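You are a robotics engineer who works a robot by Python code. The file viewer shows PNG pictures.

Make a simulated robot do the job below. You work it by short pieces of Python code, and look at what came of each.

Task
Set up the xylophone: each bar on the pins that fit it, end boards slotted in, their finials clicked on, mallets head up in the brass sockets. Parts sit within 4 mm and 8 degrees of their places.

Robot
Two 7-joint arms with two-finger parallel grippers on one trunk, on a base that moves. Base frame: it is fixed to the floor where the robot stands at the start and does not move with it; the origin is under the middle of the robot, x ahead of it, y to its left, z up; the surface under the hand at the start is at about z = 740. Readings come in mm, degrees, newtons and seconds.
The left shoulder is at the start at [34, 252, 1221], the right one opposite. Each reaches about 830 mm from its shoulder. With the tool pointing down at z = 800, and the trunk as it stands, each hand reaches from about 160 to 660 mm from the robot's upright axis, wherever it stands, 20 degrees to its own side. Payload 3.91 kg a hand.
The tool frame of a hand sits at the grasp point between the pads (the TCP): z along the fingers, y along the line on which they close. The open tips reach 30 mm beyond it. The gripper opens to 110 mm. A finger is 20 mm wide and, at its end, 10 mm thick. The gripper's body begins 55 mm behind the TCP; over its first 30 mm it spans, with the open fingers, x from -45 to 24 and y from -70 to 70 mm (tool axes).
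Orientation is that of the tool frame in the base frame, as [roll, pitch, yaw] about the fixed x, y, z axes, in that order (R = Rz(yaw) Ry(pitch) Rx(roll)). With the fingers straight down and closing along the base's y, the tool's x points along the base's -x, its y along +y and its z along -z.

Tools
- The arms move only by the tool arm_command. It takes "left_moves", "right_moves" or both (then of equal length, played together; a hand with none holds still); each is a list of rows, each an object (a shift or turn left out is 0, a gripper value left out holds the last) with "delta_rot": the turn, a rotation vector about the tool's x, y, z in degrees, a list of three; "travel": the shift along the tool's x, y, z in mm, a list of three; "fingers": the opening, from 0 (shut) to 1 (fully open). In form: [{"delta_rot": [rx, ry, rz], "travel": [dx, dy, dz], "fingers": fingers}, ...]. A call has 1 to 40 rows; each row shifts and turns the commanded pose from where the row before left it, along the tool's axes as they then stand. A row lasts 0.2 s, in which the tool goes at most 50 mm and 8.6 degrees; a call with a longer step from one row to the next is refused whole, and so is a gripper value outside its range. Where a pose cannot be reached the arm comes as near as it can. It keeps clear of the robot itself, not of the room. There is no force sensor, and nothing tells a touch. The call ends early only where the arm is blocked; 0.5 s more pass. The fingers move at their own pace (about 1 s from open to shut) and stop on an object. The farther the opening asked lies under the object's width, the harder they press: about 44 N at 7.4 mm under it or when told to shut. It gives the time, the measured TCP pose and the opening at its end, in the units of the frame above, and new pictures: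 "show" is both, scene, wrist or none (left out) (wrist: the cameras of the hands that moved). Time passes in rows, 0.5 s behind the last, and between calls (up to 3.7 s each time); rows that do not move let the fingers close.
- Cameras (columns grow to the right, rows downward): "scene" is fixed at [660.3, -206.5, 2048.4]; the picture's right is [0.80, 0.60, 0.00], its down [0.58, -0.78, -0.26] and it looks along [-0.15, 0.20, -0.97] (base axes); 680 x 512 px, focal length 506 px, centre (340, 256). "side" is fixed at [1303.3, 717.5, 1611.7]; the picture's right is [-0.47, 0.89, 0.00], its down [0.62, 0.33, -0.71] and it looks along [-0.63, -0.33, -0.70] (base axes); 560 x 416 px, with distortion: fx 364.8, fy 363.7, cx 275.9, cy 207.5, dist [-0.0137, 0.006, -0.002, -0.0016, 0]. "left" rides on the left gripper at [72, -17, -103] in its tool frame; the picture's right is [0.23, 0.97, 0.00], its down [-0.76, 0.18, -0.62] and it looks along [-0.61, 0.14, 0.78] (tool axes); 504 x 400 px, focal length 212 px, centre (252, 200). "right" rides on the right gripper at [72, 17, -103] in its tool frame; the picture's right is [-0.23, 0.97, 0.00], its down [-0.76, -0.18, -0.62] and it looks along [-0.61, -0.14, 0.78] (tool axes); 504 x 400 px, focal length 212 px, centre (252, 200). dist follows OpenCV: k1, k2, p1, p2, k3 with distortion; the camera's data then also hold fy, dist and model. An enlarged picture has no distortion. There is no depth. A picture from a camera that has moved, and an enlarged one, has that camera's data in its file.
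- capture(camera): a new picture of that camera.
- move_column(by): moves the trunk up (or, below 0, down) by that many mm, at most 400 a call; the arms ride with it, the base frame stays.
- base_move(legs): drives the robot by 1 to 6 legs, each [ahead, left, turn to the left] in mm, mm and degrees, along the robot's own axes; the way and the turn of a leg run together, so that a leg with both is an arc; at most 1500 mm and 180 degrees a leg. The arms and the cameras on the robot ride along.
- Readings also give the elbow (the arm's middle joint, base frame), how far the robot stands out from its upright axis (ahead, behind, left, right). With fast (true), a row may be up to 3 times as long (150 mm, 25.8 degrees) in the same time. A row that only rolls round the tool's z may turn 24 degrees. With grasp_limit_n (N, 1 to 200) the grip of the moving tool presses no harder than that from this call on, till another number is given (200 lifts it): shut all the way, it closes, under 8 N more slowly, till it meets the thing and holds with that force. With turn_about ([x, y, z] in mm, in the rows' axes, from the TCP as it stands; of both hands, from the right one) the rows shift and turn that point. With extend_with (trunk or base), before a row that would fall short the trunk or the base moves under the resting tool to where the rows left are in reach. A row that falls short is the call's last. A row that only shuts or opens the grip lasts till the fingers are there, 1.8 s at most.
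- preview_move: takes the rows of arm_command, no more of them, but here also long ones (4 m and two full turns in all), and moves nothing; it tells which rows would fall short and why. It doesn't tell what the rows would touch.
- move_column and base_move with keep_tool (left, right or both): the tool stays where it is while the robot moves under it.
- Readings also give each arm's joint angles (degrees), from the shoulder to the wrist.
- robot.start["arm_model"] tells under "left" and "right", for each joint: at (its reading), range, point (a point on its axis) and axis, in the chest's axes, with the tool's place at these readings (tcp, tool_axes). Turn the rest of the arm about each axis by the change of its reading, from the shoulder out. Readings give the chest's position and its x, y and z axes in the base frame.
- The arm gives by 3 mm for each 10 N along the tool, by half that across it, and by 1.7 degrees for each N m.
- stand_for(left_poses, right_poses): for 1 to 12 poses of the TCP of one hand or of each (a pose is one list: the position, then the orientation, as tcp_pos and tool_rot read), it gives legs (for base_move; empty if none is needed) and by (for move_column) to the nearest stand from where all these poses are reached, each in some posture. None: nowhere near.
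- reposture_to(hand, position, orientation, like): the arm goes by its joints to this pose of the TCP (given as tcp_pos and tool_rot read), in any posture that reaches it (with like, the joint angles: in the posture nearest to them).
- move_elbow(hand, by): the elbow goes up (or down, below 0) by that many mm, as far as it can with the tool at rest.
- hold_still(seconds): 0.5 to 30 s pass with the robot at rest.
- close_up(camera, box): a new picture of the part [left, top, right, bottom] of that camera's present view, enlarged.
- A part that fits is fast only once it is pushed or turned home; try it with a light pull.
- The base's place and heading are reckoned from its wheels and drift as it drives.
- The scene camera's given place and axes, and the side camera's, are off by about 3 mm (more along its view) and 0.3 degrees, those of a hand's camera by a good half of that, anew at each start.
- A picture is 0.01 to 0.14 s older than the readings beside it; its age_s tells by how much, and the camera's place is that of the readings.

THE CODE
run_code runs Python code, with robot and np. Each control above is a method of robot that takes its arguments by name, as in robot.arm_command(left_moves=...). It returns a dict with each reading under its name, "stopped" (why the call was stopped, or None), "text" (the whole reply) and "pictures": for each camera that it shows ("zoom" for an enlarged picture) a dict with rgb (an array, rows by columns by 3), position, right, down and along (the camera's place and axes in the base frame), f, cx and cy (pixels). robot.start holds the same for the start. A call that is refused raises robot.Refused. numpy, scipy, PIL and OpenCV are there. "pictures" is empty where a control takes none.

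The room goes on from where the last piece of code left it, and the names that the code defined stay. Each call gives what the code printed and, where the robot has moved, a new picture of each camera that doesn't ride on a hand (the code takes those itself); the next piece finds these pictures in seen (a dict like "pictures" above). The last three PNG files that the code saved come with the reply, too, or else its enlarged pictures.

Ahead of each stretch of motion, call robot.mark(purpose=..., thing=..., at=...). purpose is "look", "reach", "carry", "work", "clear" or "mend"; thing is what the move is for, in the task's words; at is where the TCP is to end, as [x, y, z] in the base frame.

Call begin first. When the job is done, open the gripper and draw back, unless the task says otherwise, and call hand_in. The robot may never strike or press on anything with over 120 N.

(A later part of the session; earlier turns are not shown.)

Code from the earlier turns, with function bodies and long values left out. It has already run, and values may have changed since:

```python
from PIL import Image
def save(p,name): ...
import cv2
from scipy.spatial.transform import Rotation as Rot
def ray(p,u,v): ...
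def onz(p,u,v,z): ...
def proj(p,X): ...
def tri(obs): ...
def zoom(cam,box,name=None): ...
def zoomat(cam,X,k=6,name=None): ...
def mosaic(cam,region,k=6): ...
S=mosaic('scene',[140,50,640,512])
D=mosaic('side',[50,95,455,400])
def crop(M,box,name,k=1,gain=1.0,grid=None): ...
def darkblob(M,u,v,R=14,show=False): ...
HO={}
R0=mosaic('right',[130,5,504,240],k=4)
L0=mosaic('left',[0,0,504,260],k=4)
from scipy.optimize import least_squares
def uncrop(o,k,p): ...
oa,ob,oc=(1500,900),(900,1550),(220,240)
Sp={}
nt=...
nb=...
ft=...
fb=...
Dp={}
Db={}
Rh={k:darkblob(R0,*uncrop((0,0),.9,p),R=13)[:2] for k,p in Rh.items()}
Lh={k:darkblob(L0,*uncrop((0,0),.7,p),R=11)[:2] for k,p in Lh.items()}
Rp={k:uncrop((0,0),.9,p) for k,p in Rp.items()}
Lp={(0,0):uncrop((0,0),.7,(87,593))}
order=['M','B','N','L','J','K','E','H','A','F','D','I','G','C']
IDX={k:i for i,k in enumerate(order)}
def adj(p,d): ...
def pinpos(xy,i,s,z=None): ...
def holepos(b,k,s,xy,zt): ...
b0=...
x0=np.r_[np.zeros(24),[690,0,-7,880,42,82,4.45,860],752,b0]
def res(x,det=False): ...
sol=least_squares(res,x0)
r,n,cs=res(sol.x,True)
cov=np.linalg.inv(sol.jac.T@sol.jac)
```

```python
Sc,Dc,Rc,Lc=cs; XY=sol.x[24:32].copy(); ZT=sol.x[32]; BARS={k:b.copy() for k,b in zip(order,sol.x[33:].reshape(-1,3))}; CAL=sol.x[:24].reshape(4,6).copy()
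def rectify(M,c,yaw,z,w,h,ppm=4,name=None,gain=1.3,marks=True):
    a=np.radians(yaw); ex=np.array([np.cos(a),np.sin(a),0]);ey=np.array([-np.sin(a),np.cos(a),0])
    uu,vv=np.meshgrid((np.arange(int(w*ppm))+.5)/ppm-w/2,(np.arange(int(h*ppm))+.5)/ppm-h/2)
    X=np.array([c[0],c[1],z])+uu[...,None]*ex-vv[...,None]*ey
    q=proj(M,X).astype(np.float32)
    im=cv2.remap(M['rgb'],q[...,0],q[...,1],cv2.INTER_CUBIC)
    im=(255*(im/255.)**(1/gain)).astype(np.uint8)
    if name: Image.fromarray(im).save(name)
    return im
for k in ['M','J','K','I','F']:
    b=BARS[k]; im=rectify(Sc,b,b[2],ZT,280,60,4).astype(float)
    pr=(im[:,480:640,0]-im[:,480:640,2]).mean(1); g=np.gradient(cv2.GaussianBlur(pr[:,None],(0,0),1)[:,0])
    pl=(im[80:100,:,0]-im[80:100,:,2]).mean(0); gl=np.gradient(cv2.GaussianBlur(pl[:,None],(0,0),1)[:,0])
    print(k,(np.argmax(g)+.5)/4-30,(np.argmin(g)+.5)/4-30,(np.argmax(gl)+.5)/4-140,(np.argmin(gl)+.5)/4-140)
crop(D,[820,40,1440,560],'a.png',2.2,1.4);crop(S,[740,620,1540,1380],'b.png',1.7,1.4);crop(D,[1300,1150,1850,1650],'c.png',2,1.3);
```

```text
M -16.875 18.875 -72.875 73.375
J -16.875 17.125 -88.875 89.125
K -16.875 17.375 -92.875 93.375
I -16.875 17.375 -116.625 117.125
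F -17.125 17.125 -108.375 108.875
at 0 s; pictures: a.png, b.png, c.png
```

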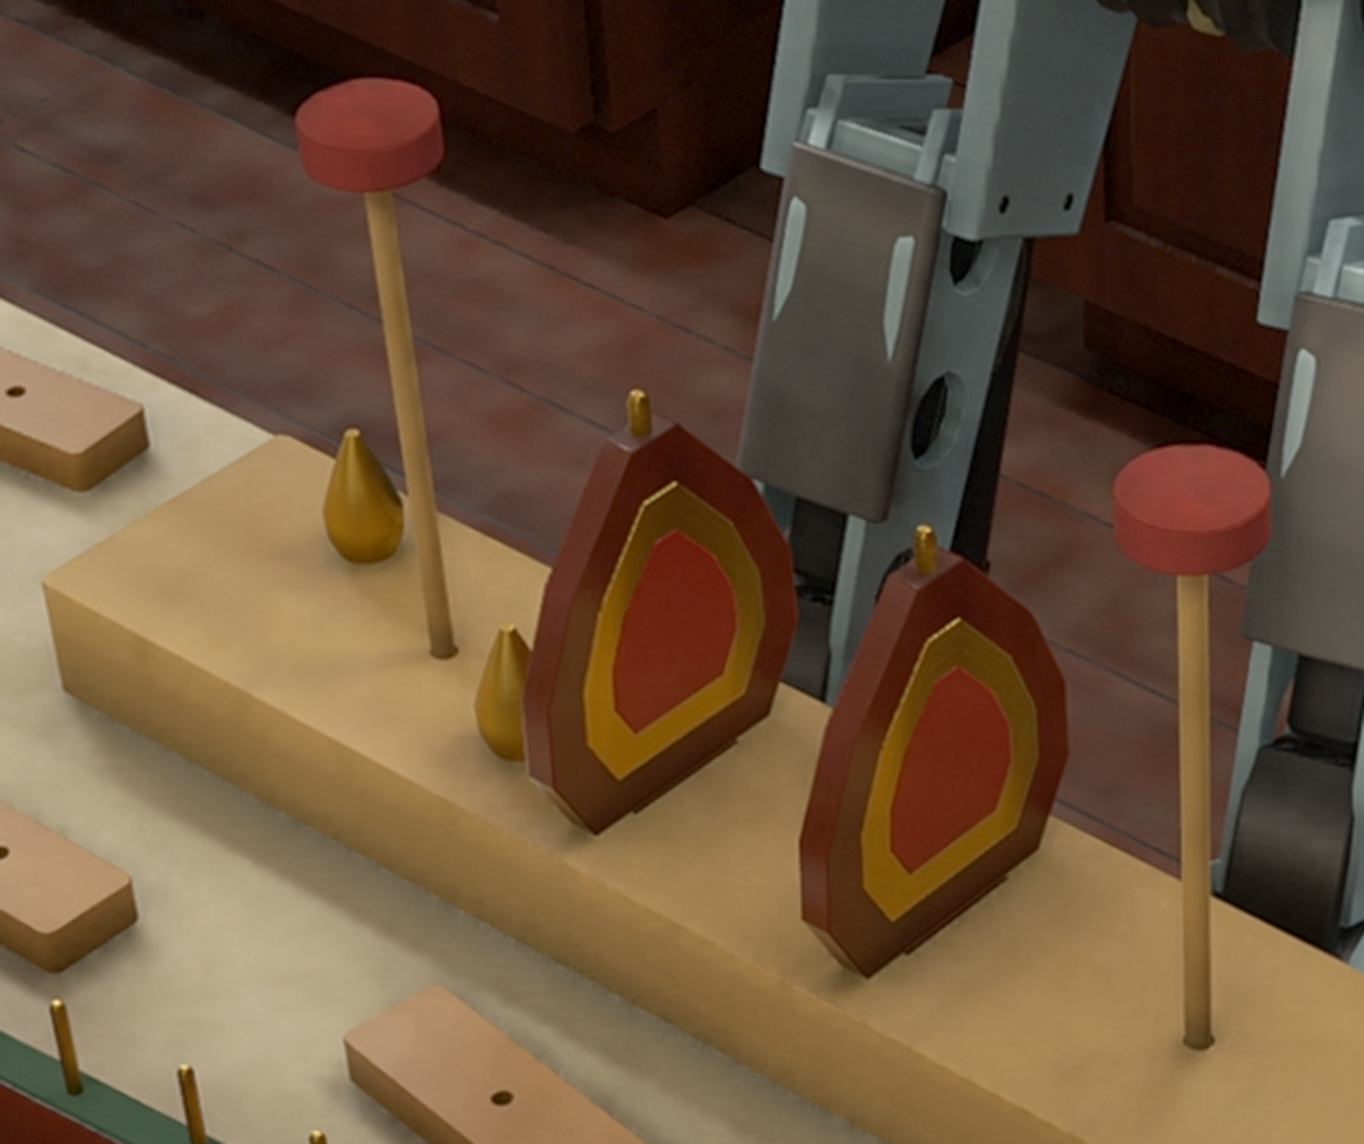

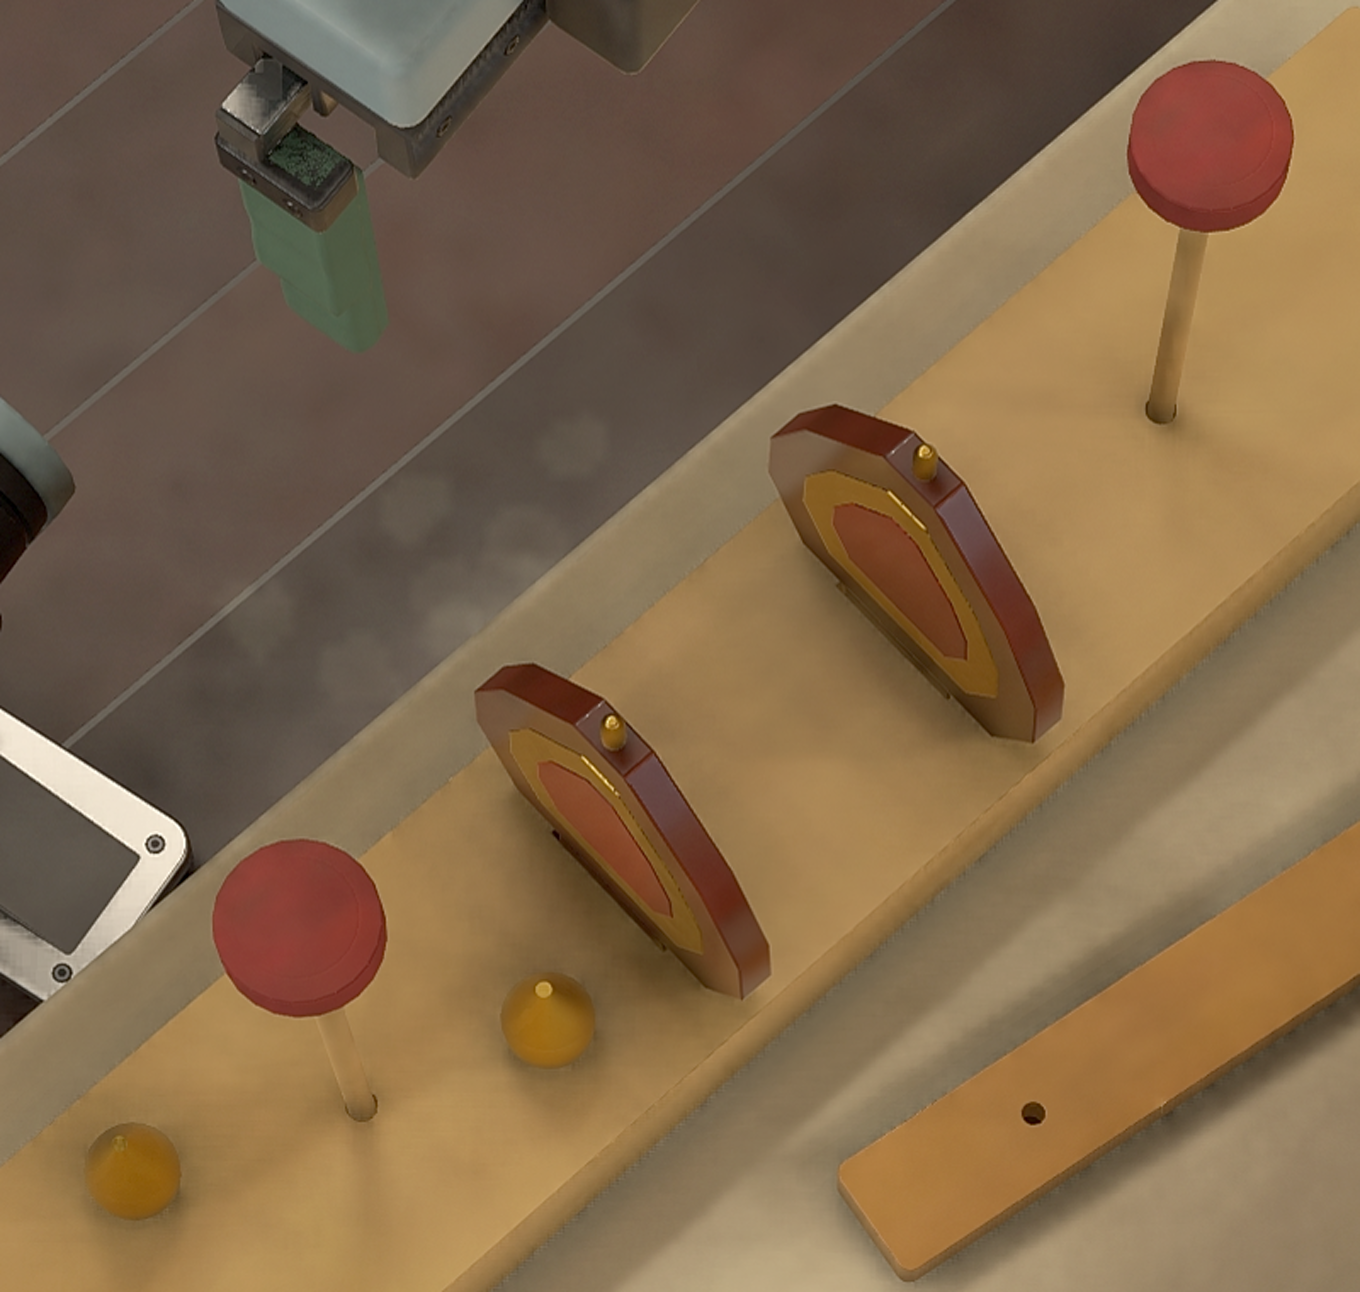

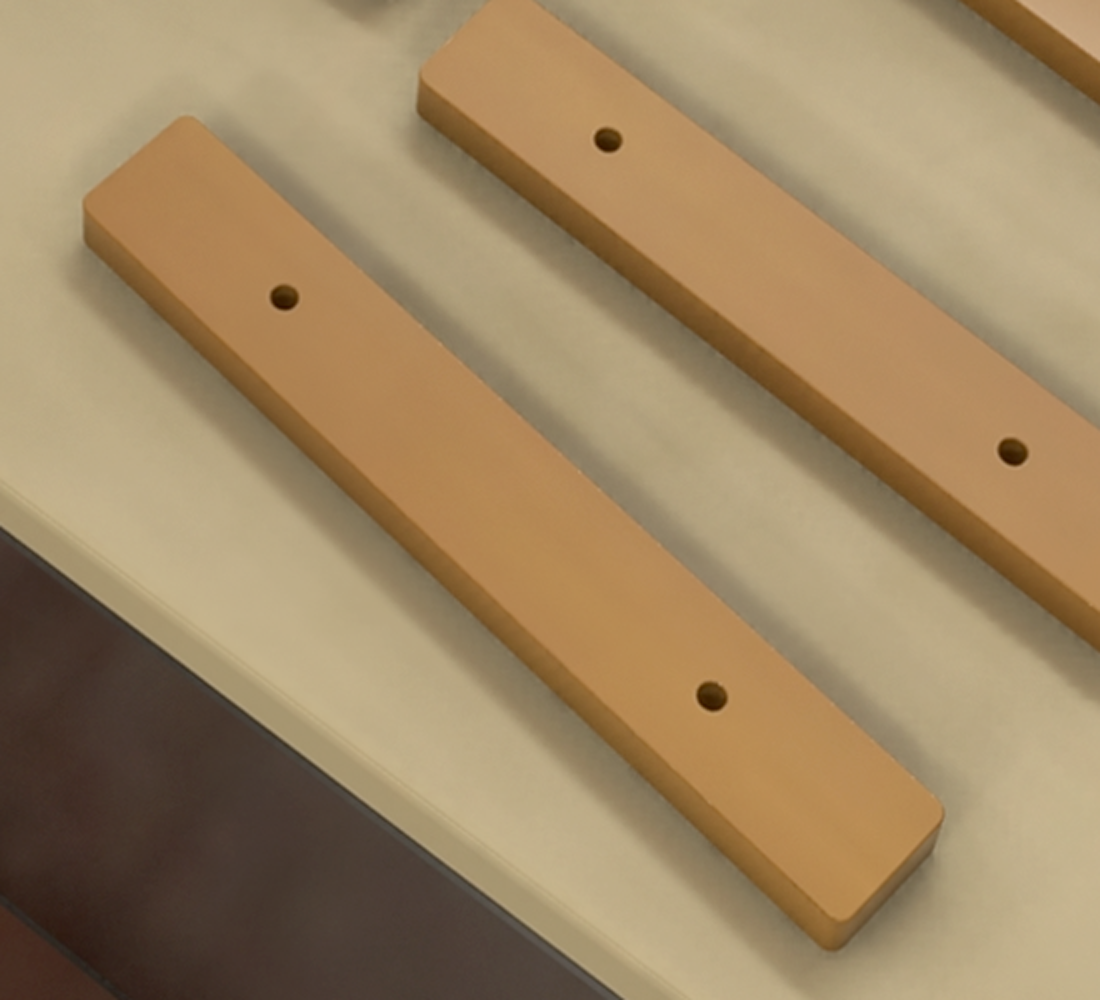

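```python
def T2(s,d,os_=(740,620),ks=1.7,od=(820,40),kd=2.2):
    X,e=tri([(Sc,*uncrop(os_,ks,s)),(Dc,*uncrop(od,kd,d))]); return X,round(e[0],2)
pts={'malR_top':((298,919),(368,115)),'malR_base':((361,1106),(443,652)),'malL_top':((1211,135),(1192,487)),'malL_base':((1160,410),(1198,1042)),
'pegR':((612,721),(638,393)),'pegL':((925,451),(924,529)),'fin1':((119,1143),(351,432)),'fin2':((543,989),(508,627)),
'bR_top_far+y':((654,753),(635,452)),'bR_top_near+y':((606,700),(677,424)),'bL_top_far+y':((964,485),(921,588)),'bL_top_near+y':((915,432),(962,558))}
RK={}
for k,(s,d) in pts.items():
    RK[k],e=T2(s,d); print(k,RK[k],e)
def vert(M,top,bot,z):
    X=onz(M,*top,z); o,d=ray(M,*bot); t=np.dot(X[:2]-o[:2],d[:2])/np.dot(d[:2],d[:2]); return z-(o+t*d)[2]
print('thick',vert(Dc,uncrop((1300,1150),2,(843,922)),uncrop((1300,1150),2,(835,951)),ZT),vert(Dc,uncrop((1300,1150),2,(84,207)),uncrop((1300,1150),2,(84,241)),ZT))
# slots, sockets
TL=lambda s,d:T2(s,d,oa,1.4,oc,1.25)
TR=lambda s,d:T2(s,d,ob,1.4,oc,1.25)
for n,q in {'slotL near -y':TL((888,275),(1177,672)),'slotL near +y':TL((917,250),(1198,686)),'slotL far +y':TL((1023,351),(1118,757)),'slotL far -y':TL((996,377),(1097,741)),'sockL':TL((1046,226),(1230,764)),
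 'slotR near -y':TR((149,902),(171,70)),'slotR near +y':TR((180,873),(184,78)),'slotR far +y':TR((287,994),(102,121)),'slotR far -y':TR((256,1024),(89,112)),'sockR':TR((106,1057),(87,65))}.items(): print(n,*q); RK[n]=q[0]
# table corners
for n,p in {'nearL':(965,16),'farL':(1330,332),'nearR':(12,830)}.items(): print(n,onz(Sc,p[0]/.45,p[1]/.45,741))
for n,p in {'r1':(303,619),'r2':(371,697),'r3':(759,346),'r4':(693,281)}.items(): print(n,onz(Sc,p[0]/.45,p[1]/.45,RK['malR_base'][2]))
```

```text
malR_top [384.43 -10.16 953.95] 0.12
malR_base [384.39  -8.3  780.17] 0.15
malL_top [436.28 264.82 954.02] 0.02
malL_base [436.18 267.33 780.02] 0.12
pegR [400.95  80.67 904.57] 0.12
pegL [419.5  178.92 904.35] 0.21
fin1 [351.52 -57.67 821.14] 0.12
fin2 [410.57  36.08 820.34] 0.01
bR_top_far+y [410.4   83.87 892.31] 0.57
bR_top_near+y [393.81  87.13 892.66] 0.1
bL_top_far+y [429.02 182.14 892.63] 0.67
bL_top_near+y [412.18 185.36 892.96] 0.03
thick 13.820506009147039 14.366435181654651
slotL near -y [743.83 322.88 875.27] 0.31
slotL near +y [746.62 333.84 876.14] 0.07
slotL far +y [788.01 326.21 875.3 ] 0.5
slotL far -y [785.53 315.24 875.24] 0.0
sockL [772.87 362.9  875.54] 0.03
slotR near -y [ 637.51 -288.58  875.28] 0.35
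slotR near +y [ 639.66 -277.9   875.66] 0.27
slotR far +y [ 681.16 -285.45  875.52] 0.26
slotR far -y [ 679.02 -296.17  875.48] 0.08
sockR [ 652.47 -326.14  875.13] 0.03
nearL [460.23 857.73 741.  ]
farL [967.79 763.74 741.  ]
nearR [ 217.   -434.52  741.  ]
r1 [ 317.5  -116.29  780.17]
r2 [ 415.82 -135.93  780.17]
r3 [505.77 375.41 780.17]
r4 [411.59 393.97 780.17]
at 0 s; pictures: none, as the robot has not moved
```

```python
def P6(p,yaw): return [float(p[0]),float(p[1]),float(p[2]),180.,0.,float((yaw+180)%360-180)]
def slotc(i): return (pinpos(XY,i,0)+pinpos(XY,i,1))/2
def place6(i,z=925): c=slotc(i); return P6([c[0],c[1],z],180+XY[2])
def pick6(k,flip,z=778): b=BARS[k]; return P6([b[0],b[1],z],b[2]+(180 if flip else 0))
def sf(**kw):
    r=robot.stand_for(**kw); print({k:v for k,v in r.items() if k not in('pictures',)}); return r
for fl in (0,1):
    sf(right_poses=[pick6(k,fl) for k in 'MLJK']+[pick6('N',1)]+[place6(i) for i in (0,2,3,4,5)])
for fl in (0,1):
    sf(left_poses=[pick6(k,fl) for k in 'ABCDEF']+[pick6('G',1),pick6('H',1)]+[place6(i) for i in (6,13)])
```

```text
{'stopped': None, 'text': 'legs: [[225.0, 0.0, 0.0]]\nby: 0.0', 'legs': [[225.0, 0.0, 0.0]], 'by': 0.0}
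{'stopped': None, 'text': 'legs: [[225.0, 0.0, 0.0]]\nby: 0.0', 'legs': [[225.0, 0.0, 0.0]], 'by': 0.0}
{'stopped': None, 'text': 'legs: [[225.0, 150.0, 0.0], [0.0, 0.0, -30.0]]\nby: -100.0', 'legs': [[225.0, 150.0, 0.0], [0.0, 0.0, -30.0]], 'by': -100.0}
{'stopped': None, 'text': 'legs: [[225.0, 150.0, 0.0], [0.0, 0.0, -30.0]]\nby: -100.0', 'legs': [[225.0, 150.0, 0.0], [0.0, 0.0, -30.0]], 'by': -100.0}
at 0 s; pictures: scene, side
```

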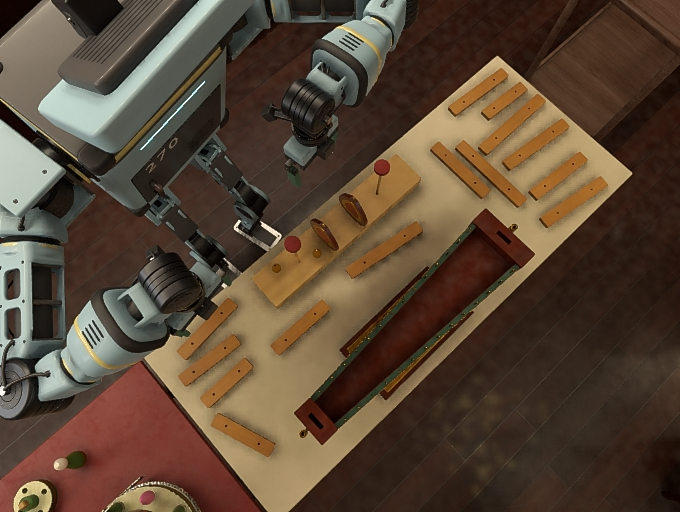

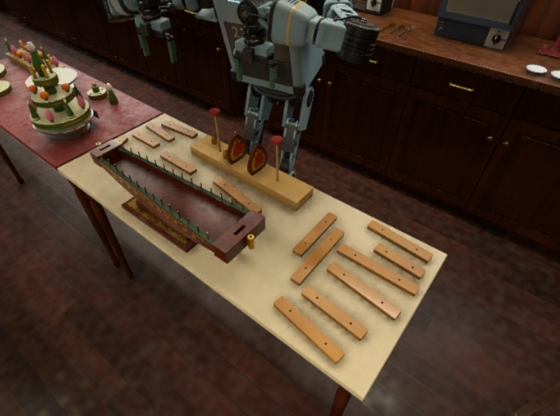

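```python
za=zoom('side',[110,0,400,215],'a.png'); zb=zoom('scene',[100,60,330,320],'b.png')
AM=robot.start['arm_model']
def fk(h,q,chest=None):
    m=AM[h]; R=np.eye(3); t=np.zeros(3); pts=[]
    for i in range(7):
        a=np.array(m['axis'][i]);a=a/np.linalg.norm(a);p=np.array(m['point'][i])
        pts.append((R@p+t,R@a))
        Ri=Rot.from_rotvec(a*np.radians(q[i]-m['at'][i])).as_matrix()
        t=R@(p-Ri@p)+t; R=R@Ri
    T=np.array(m['tool_axes']).T;U,_,Vt=np.linalg.svd(T);T=U@Vt
    return R@np.array(m['tcp'])+t,R@T,pts
for h in ('left','right'):
    p,R,pts=fk(h,AM[h]['at']); print(h,[np.linalg.norm(pts[i+1][0]-pts[i][0]).round(1) for i in range(6)],np.linalg.norm(p-pts[5][0]))
    p,R,pts=fk(h,[0,0,0,0,0,0,0]); print(p,R,[q[0] for q in pts])
```

```text
left [np.float64(70.0), np.float64(99.9), np.float64(234.8), np.float64(102.8), np.float64(208.9), np.float64(55.0)] 189.94409703910253
[  19.85  251.8  -829.98] [[-1.  0. -0.]
 [ 0.  1. -0.]
 [ 0. -0. -1.]] [array([ 20., 182.,   0.]), array([ 20., 252.,   0.]), array([ 19.99, 251.97, -99.89]), array([  49.91,  251.96, -332.79]), array([  19.9,  251.9, -431.1]), array([  19.86,  251.91, -640.04]), array([  19.85,  251.83, -695.01])]
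right [np.float64(70.0), np.float64(99.8), np.float64(234.9), np.float64(102.8), np.float64(208.8), np.float64(55.0)] 190.04015365180067
[  20.   -251.93 -830.06] [[-1. -0.  0.]
 [-0.  1. -0.]
 [-0. -0. -1.]] [array([  20., -182.,    0.]), array([  20., -252.,    0.]), array([  20.02, -251.98,  -99.84]), array([  50.  , -251.97, -332.82]), array([  19.99, -251.93, -431.17]), array([  19.96, -251.94, -640.02]), array([  20.  , -251.99, -694.99])]
at 0 s; pictures: a.png, b.png
```

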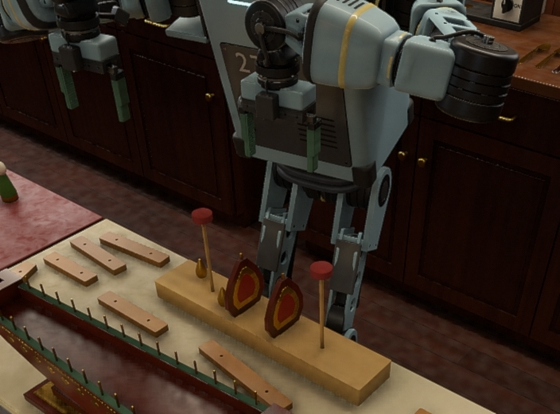

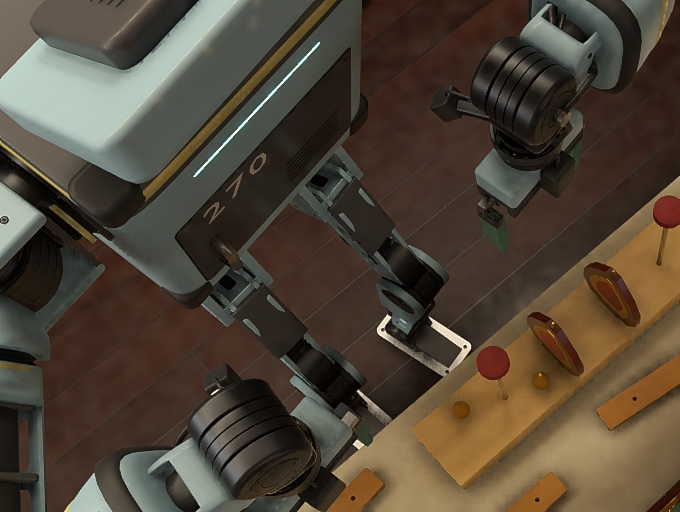

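```python
A_=adj(za,CAL[1]);B_=adj(zb,CAL[0])
for n,a,b in [('chest low R',(242,148),(200,303)),('chest low L',(366,165),(363,118)),('knee L',(352,275),(435,280)),('thighL top',(345,233),(355,195)),('display R',(222,44),(175,238))]:
    print(n,*tri([(A_,*a),(B_,*b)]))
def Rz(d): return Rot.from_euler('z',d,degrees=True).as_matrix()
def Rdown(yaw): return Rot.from_euler('xyz',[180,0,yaw],degrees=True).as_matrix()
CH0=np.array([15.3,0,1226.8]); CR0=np.array(robot.start['chest axes']).T
def chest_at(x,y,hd,ch=CH0,cr=CR0): return np.array([x,y,0])+Rz(hd)@ch, Rz(hd)@cr
def ik(h,p,R,chest,q0=None,wq=0.02):
    cp,cR=chest; pl=cR.T@(np.asarray(p)-cp); Rl=cR.T@R
    rg=np.array(AM[h]['range']); q0=np.array(AM[h]['at'] if q0 is None else q0,float)
    q=np.clip(q0,rg[:,0]+1,rg[:,1]-1); mid=rg.mean(1);hw=(rg[:,1]-rg[:,0])/2
    for it in range(80):
        P,Q,pts=fk(h,q); e=np.r_[pl-P,200*Rot.from_matrix(Rl@Q.T).as_rotvec()]
        J=np.array([np.r_[np.cross(a,P-o),200*a] for o,a in pts]).T
        Ji=J.T@np.linalg.inv(J@J.T+25*np.eye(6))
        g=-((q-mid)/hw)**5*0.15
        dq=Ji@e+(np.eye(7)-Ji@J)@g*(1 if it<65 else 0)
        dq*=min(1,0.25/max(np.abs(dq).max(),1e-9))
        q=np.clip(q+np.degrees(dq),rg[:,0],rg[:,1])
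    P,Q,pts=fk(h,q); e=np.r_[pl-P,200*Rot.from_matrix(Rl@Q.T).as_rotvec()]
    return q,np.linalg.norm(e),np.minimum(q-rg[:,0],rg[:,1]-q).min(),np.linalg.norm(pts[5][0]-pts[1][0])
def rep(h,name,p,yaw,st):
    q,e,m,d=ik(h,p,Rdown(yaw),chest_at(*st)); print(h[0],name,'yaw %.0f'%yaw,q.round(0),'err %.1f margin %.0f wristdist %.0f'%(e,m,d))
st=(150,0,-10)
for k in 'MLJKI':
    b=BARS[k]
    for f in (0,180): rep('right',k,[b[0],b[1],778],b[2]+f,st)
rep('right','N',[*BARS['N'][:2],778],190,st)
for i in (0,5,8,11): rep('right',i,[*slotc(i)[:2],915],170,st)
for i in (1,5,8,13): rep('left',i,[*slotc(i)[:2],915],170,st)
```

```text
chest low R [  35.89 -153.33  901.21] [4.890527848345954, 4.890527848345849]
chest low L [ 43.78 154.64 930.86] [10.492261779868835, 10.492261779868883]
knee L [131.96 128.79 680.77] [54.72028996301436, 54.72028996301431]
thighL top [ 20.02 106.07 747.04] [3.5635715735516458, 3.563571573551756]
display R [ 104.95 -130.72 1146.52] [2.175632525093264, 2.175632525093161]
r M yaw 80 [  60.   62.  -83.  115. -125.   70.  -32.] err 0.0 margin 29 wristdist 395
r M yaw 260 [ 117.   41. -147.  116. -116.   32. -172.] err 107.9 margin 0 wristdist 391
r L yaw 75 [  49.   67.  -80.  126. -134.   70.  -20.] err 0.0 margin 18 wristdist 343
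r L yaw 255 [ 106.   53. -147.  126. -134.   47. -172.] err 10.5 margin 0 wristdist 343
r J yaw 79 [  78.   25. -102.  103. -122.   74.   -4.] err 0.0 margin 41 wristdist 446
r J yaw 259 [  99.   15. -129.  103. -109.   53. -172.] err 1.3 margin 0 wristdist 446
r K yaw 85 [  44.   63.  -84.  135. -146.   76.  -17.] err 0.0 margin 9 wristdist 300
r K yaw 265 [  90.   53. -138.  135. -147.   61. -172.] err 0.1 margin 0 wristdist 300
r I yaw 71 [  71.  -23.  -96.   39. -119.   75.   -6.] err 99.6 margin 0 wristdist 623
r I yaw 251 [  77.  -23. -109.   40. -105.   70. -172.] err 120.3 margin 0 wristdist 622
r N yaw 190 [  81.   54.  -99.   88. -106.   61. -160.] err 0.0 margin 12 wristdist 501
r 0 yaw 170 [  98.   25.  -97.   76.  -95.   78. -127.] err 0.0 margin 37 wristdist 541
r 5 yaw 170 [  96.   -8.  -96.   46.  -94.   80. -125.] err 0.0 margin 15 wristdist 612
r 8 yaw 170 [  93.  -19.  -89.   23. -102.   81. -128.] err 130.2 margin 4 wristdist 639
r 11 yaw 170 [  92.  -23.  -86.    2. -107.   81. -129.] err 329.9 margin 0 wristdist 641
l 1 yaw 170 [ 92. -22. -84.  24.  74. -83.  47.] err 0.0 margin 1 wristdist 638
l 5 yaw 170 [ 94.  12. -91.  68.  80. -83.  56.] err 0.0 margin 32 wristdist 565
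l 8 yaw 170 [ 93.  29. -90.  78.  80. -82.  50.] err 0.0 margin 33 wristdist 535
l 13 yaw 170 [ 90.  49. -84.  75.  81. -81.  26.] err 0.0 margin 34 wristdist 543
at 0 s; pictures: none, as the robot has not moved
```

```python
za=zoom('side',[0,20,140,150],'a.png'); zb=zoom('right',[0,130,200,330],'b.png'); zc=zoom('side',[110,0,400,110],'c.png')
A_=adj(za,CAL[1])
```

```text
at 0 s; pictures: a.png, b.png, c.png
```

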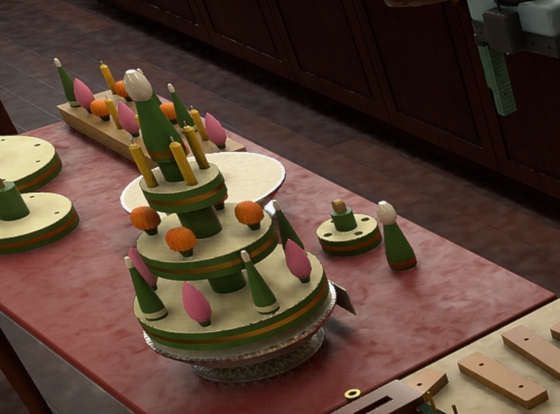

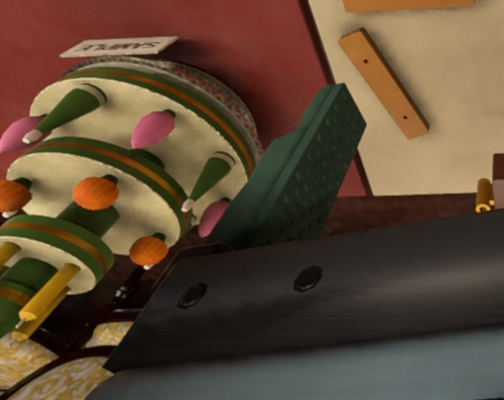

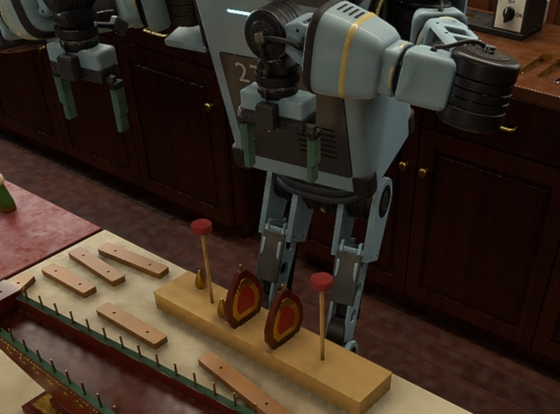

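```python
c=onz(A_,258,352,742); o,d=ray(A_,137,72); t=np.dot(c[:2]-o[:2],d[:2])/np.dot(d[:2],d[:2]); print('ornament',c,o+t*d)
def score(st,items,ch=CH0,cr=CR0):
    out=[]
    for h,n,p,yaw in items:
        q,e,m,d=ik(h,p,Rdown(yaw),chest_at(*st,ch,cr)); out.append('%s:%s%.0f/%.0f'%(n,'X' if e>1 else '',d,m))
    print(st,' '.join(out))
it1=[('right',k,[*BARS[k][:2],778],BARS[k][2]+(180 if k=='N' else 0)) for k in 'MNLJK']+[('right',i,[*slotc(i)[:2],900],170) for i in (0,5)]+[('left','I',[*BARS['I'][:2],778],251),('left','I2',[*BARS['I'][:2],778],71),('left',11,[*slotc(11)[:2],900],170)]
for st in [(150,0,-10),(170,25,-10),(180,50,-10),(170,0,-5)]: score(st,it1)
it2=[('left',k,[*BARS[k][:2],778],BARS[k][2]+180) for k in 'ABCDEFGH']+[('left',i,[*slotc(i)[:2],900],170) for i in (6,7,13)]
for st in [(240,250,-10),(240,250,-20),(230,200,-20),(240,250,-30),(230,200,-30)]: score(st,it2);score(st,it2,CH0+[10,0,-90])
```

```text
ornament [ 525.1  -702.29  742.  ] [ 517.77 -698.22 1110.58]
(150, 0, -10) M:395/29 N:501/12 L:343/18 J:446/41 K:300/9 0:544/38 5:615/14 I:411/30 I2:411/33 11:534/35
(170, 25, -10) M:388/27 N:495/9 L:338/17 J:425/36 K:294/7 0:524/38 5:589/22 I:402/26 I2:402/30 11:518/34
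(180, 50, -10) M:391/28 N:498/6 L:342/17 J:412/33 K:295/8 0:516/38 5:572/28 I:402/23 I2:402/31 11:512/34
(170, 0, -5) M:366/23 N:468/16 L:319/13 J:414/33 K:280/5 0:503/38 5:577/26 I:413/28 I2:413/33 11:536/34
(240, 250, -10) A:375/25 B:425/36 C:436/39 D:495/54 E:564/48 F:621/39 G:417/34 H:361/21 6:X639/0 7:618/6 13:508/34
(240, 250, -10) A:318/12 B:374/24 C:384/27 D:448/42 E:521/40 F:581/38 G:361/21 H:296/8 6:X624/0 7:598/10 13:483/30
(240, 250, -20) A:370/23 B:414/33 C:418/34 D:471/47 E:534/56 F:587/49 G:387/27 H:333/15 6:606/14 7:579/23 13:465/34
(240, 250, -20) A:314/12 B:363/22 C:365/22 D:423/36 E:490/47 F:547/41 G:327/14 H:263/1 6:585/18 7:557/26 13:438/30
(230, 200, -20) A:407/32 B:452/42 C:451/42 D:501/56 E:558/57 F:607/47 G:403/31 H:343/18 6:574/25 7:549/32 13:455/34
(230, 200, -20) A:358/21 B:406/30 C:403/31 D:456/44 E:516/48 F:568/42 G:346/18 H:276/4 6:551/28 7:526/30 13:427/29
(240, 250, -30) A:376/2 B:414/28 C:409/32 D:455/43 E:511/58 F:560/57 G:364/22 H:311/11 6:566/31 7:539/33 13:423/35
(240, 250, -30) A:324/14 B:366/22 C:358/21 D:408/32 E:467/46 F:519/49 G:302/9 H:X256/0 6:543/29 7:515/30 13:394/28
(230, 200, -30) A:415/7 B:453/31 C:444/41 D:488/50 E:537/62 F:582/58 G:383/26 H:324/14 6:532/33 7:508/34 13:414/33
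(230, 200, -30) A:369/23 B:410/22 C:399/27 D:445/36 E:497/50 F:543/50 G:325/14 H:256/0 6:508/30 7:483/30 13:385/27
at 0 s; pictures: none, as the robot has not moved
```

```python
def E2R(e): return Rot.from_euler('xyz',e,degrees=True).as_matrix()
LAST={}
def keep(r):
    LAST.update({k:v for k,v in r.items() if k not in('pictures',)}); return r
def brief(r,hands=('left','right')):
    keep(r)
    print('t',r.get('t'),'stopped',r['stopped'],'base',r.get('robot x, y, heading'))
    for h in hands: print(h,r[h+'_tcp_pos'],r[h+'_tool_rot'],'w',r[h+'_grip_width'],'q',r[h+'_joint angles'],'elbow',r[h+'_elbow'])
robot.mark(purpose='reach',thing='bars on the right of the table',at=[489,-267,1117])
r=robot.base_move(legs=[[167,40,-10]]); print(r['text']); keep(r);
```

```text
t: 1.9
left_tcp_pos: [539.5, 100.1, 1094.8]
left_tool_rot: [180.0, 0.1, 169.9]
left_grip_width: 110.0
left_joint angles: [110.0, 39.5, -81.1, 128.6, 99.3, -96.9, 89.8]
left_elbow: [561.3, 403.3, 1244.2]
right_tcp_pos: [497.3, -266.8, 1115.5]
right_tool_rot: [-180.0, -0.1, 169.8]
right_grip_width: 109.8
right_joint angles: [94.4, 51.9, -59.2, 126.6, -82.9, 111.5, -105.8]
right_elbow: [346.0, -508.9, 1189.9]
trunk travel left (down, up): [-475.0, 39.0]
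robot x, y, heading: [178.3, 26.8, -10.2]
stands out: [411.0, 280.0, 508.0, 572.0]
chest position: [194.7, 22.8, 1226.6]
chest axes: [[0.945, -0.1688, -0.28], [0.1758, 0.9844, -0.0001], [0.2757, -0.0492, 0.96]]
at 2 s; pictures: scene, side
```

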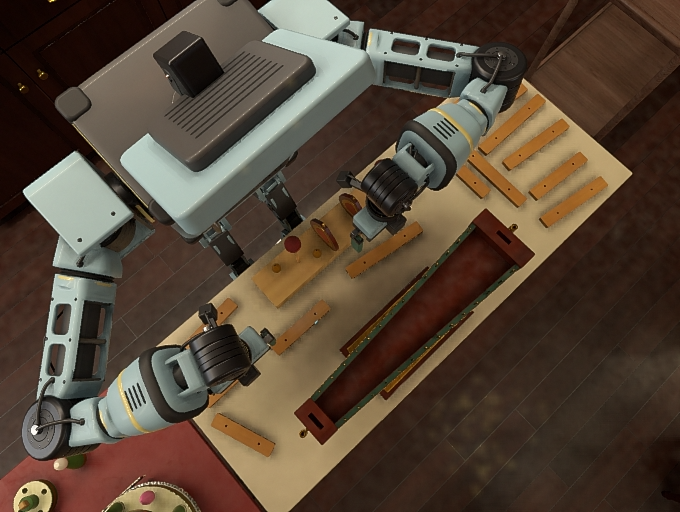

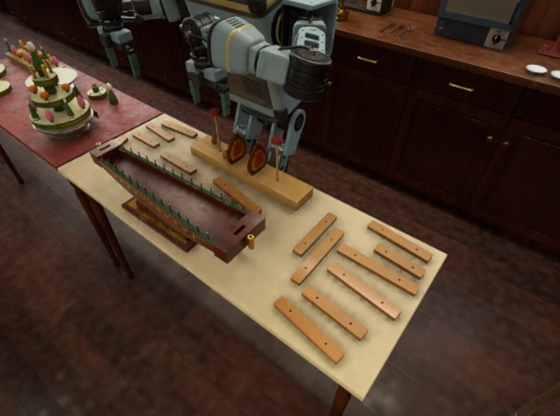

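```python
R1=mosaic('right',[60,0,504,260],k=4); L1=mosaic('left',[0,0,504,260],k=4)
def overlay(M,pts,name,k=0.7,gain=1.3,r=4,box=None):
    im=(255*(M['rgb']/255.)**(1/gain)).astype(np.uint8).copy()
    for X in pts:
        if np.dot(np.asarray(X)-M['position'],M['along'])<20: continue
        u,v=proj(M,X)
        if abs(u)<1e4 and abs(v)<1e4: cv2.circle(im,(int(round(u*8)),int(round(v*8))),r*8,(0,255,255),1,cv2.LINE_AA,3)
    if box: im=im[max(0,int(box[1])):int(box[3]),max(0,int(box[0])):int(box[2])]
    Image.fromarray(cv2.resize(im,None,fx=k,fy=k,interpolation=cv2.INTER_AREA if k<1 else cv2.INTER_CUBIC)).save(name)
allp=[pinpos(XY,i,s) for i in range(14) for s in (0,1)]+[holepos(BARS[k],k,s,XY,ZT) for k in order for s in (0,1)]
overlay(adj(R1,CAL[2]),allp,'a.png',0.8,r=6);overlay(adj(L1,CAL[3]),allp,'b.png',0.7,r=6)
for h,M in (('right',R1),('left',L1)):
    R=E2R(LAST[h+'_tool_rot']); print(R.T@(M['position']-LAST[h+'_tcp_pos']),(R.T@np.array([M['right'],M['down'],M['along']]).T).T.round(4).tolist())
for h,M in (('right',R0),('left',L0)):
    R=E2R(robot.start[h+'_tool_rot']); print(R.T@(M['position']-robot.start[h+'_tcp_pos']),(R.T@np.array([M['right'],M['down'],M['along']]).T).T.round(4).tolist())
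```

```text
[  71.04   17.73 -103.58] [[-0.226, 0.9741, 0.0009], [-0.7619, -0.1761, -0.6233], [-0.6071, -0.1415, 0.7819]]
[  72.71  -15.62 -103.83] [[0.2267, 0.9739, -0.0013], [-0.7639, 0.1771, -0.6204], [-0.6041, 0.1417, 0.7843]]
[  74.72   17.   -102.23] [[-0.2287, 0.9735, 0.0007], [-0.7632, -0.1788, -0.621], [-0.6043, -0.1426, 0.7839]]
[  72.99  -16.63 -103.43] [[0.229, 0.9734, 0.0013], [-0.7624, 0.1801, -0.6215], [-0.6052, 0.1415, 0.7834]]
at 2 s; pictures: a.png, b.png
```

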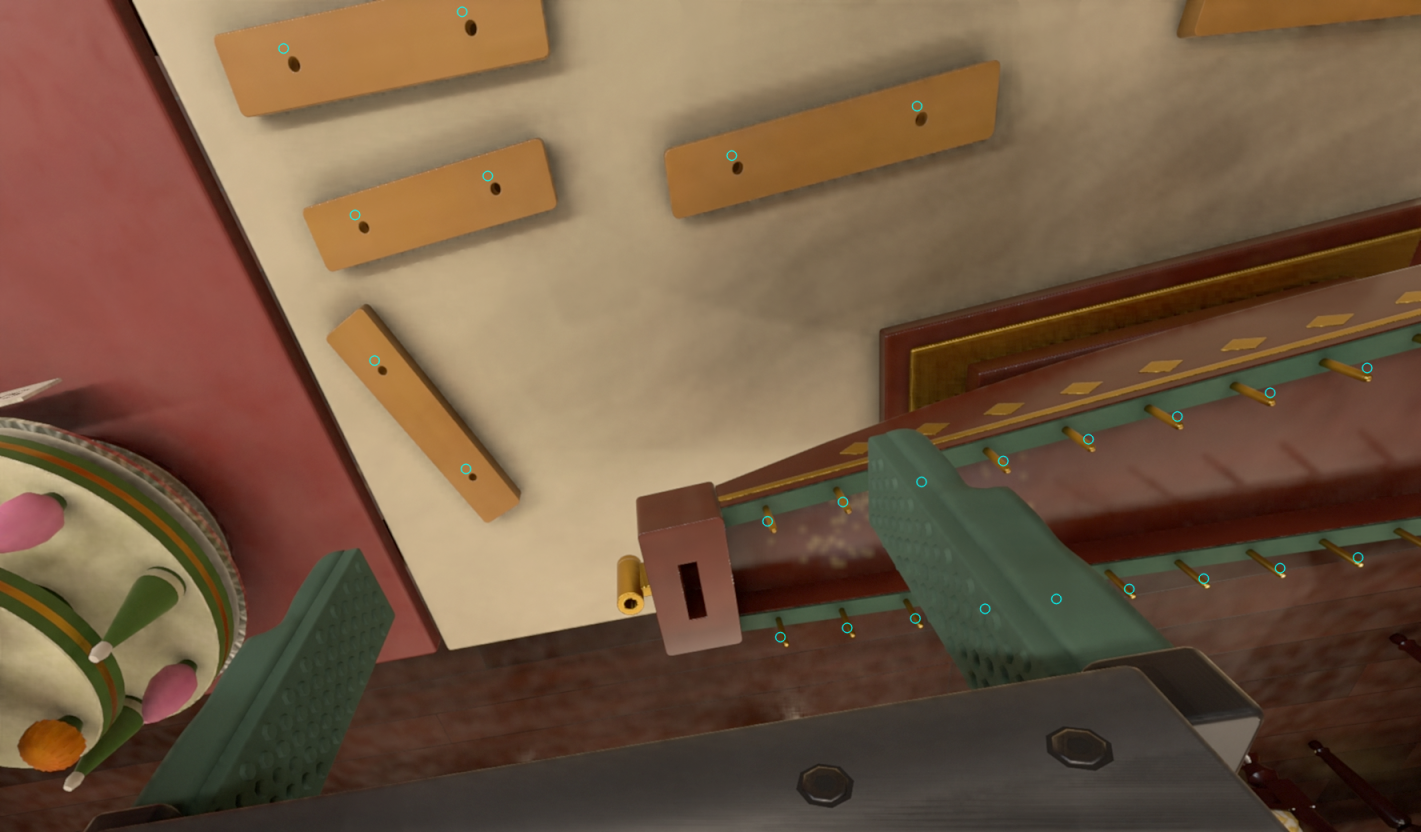

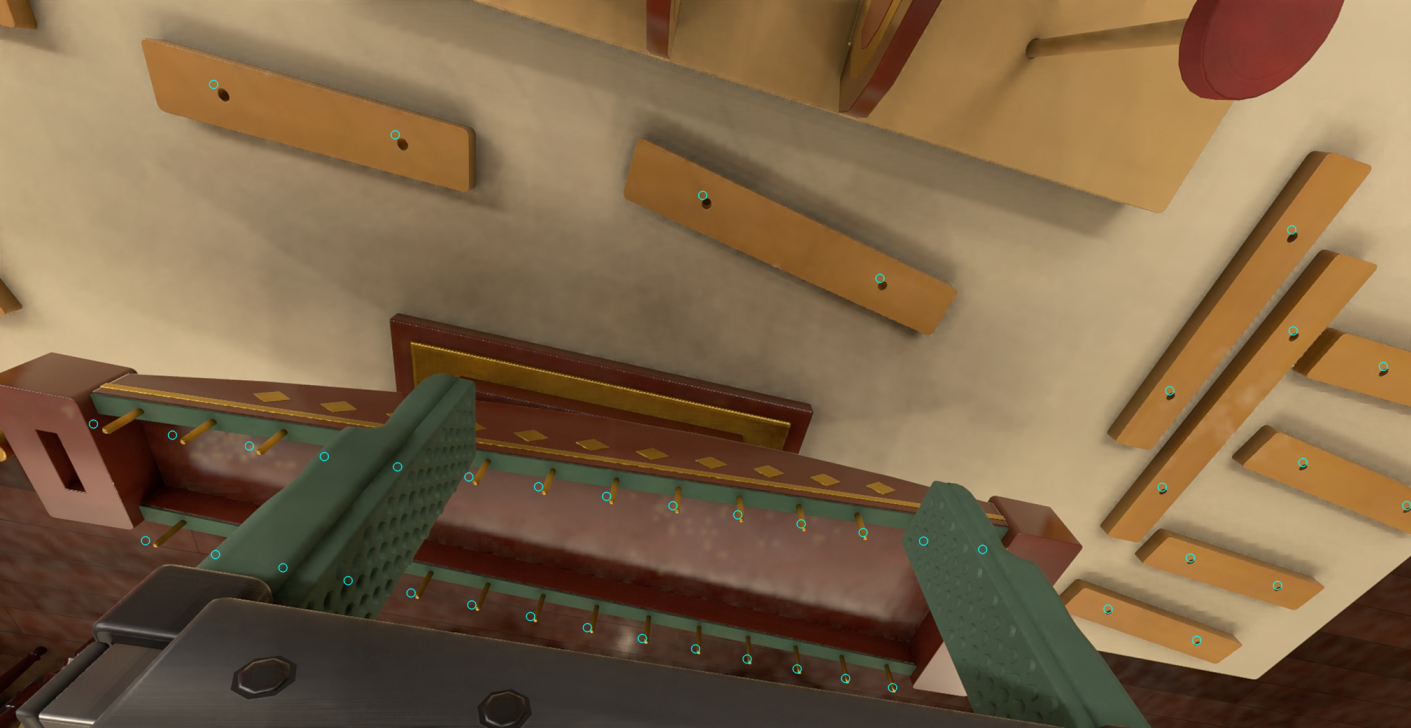

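```python
z=zoom('right',[410,95,494,162]); crop(z,[0,0,504,400],'a.png',2.4,1.3)
z2=zoom('right',[315,125,399,192]); crop(z2,[0,0,504,400],'b.png',2.4,1.3)
crop(D,[900,740,1020,900],'c.png',7,1.4);
```

```text
at 2 s; pictures: a.png, b.png, c.png
```

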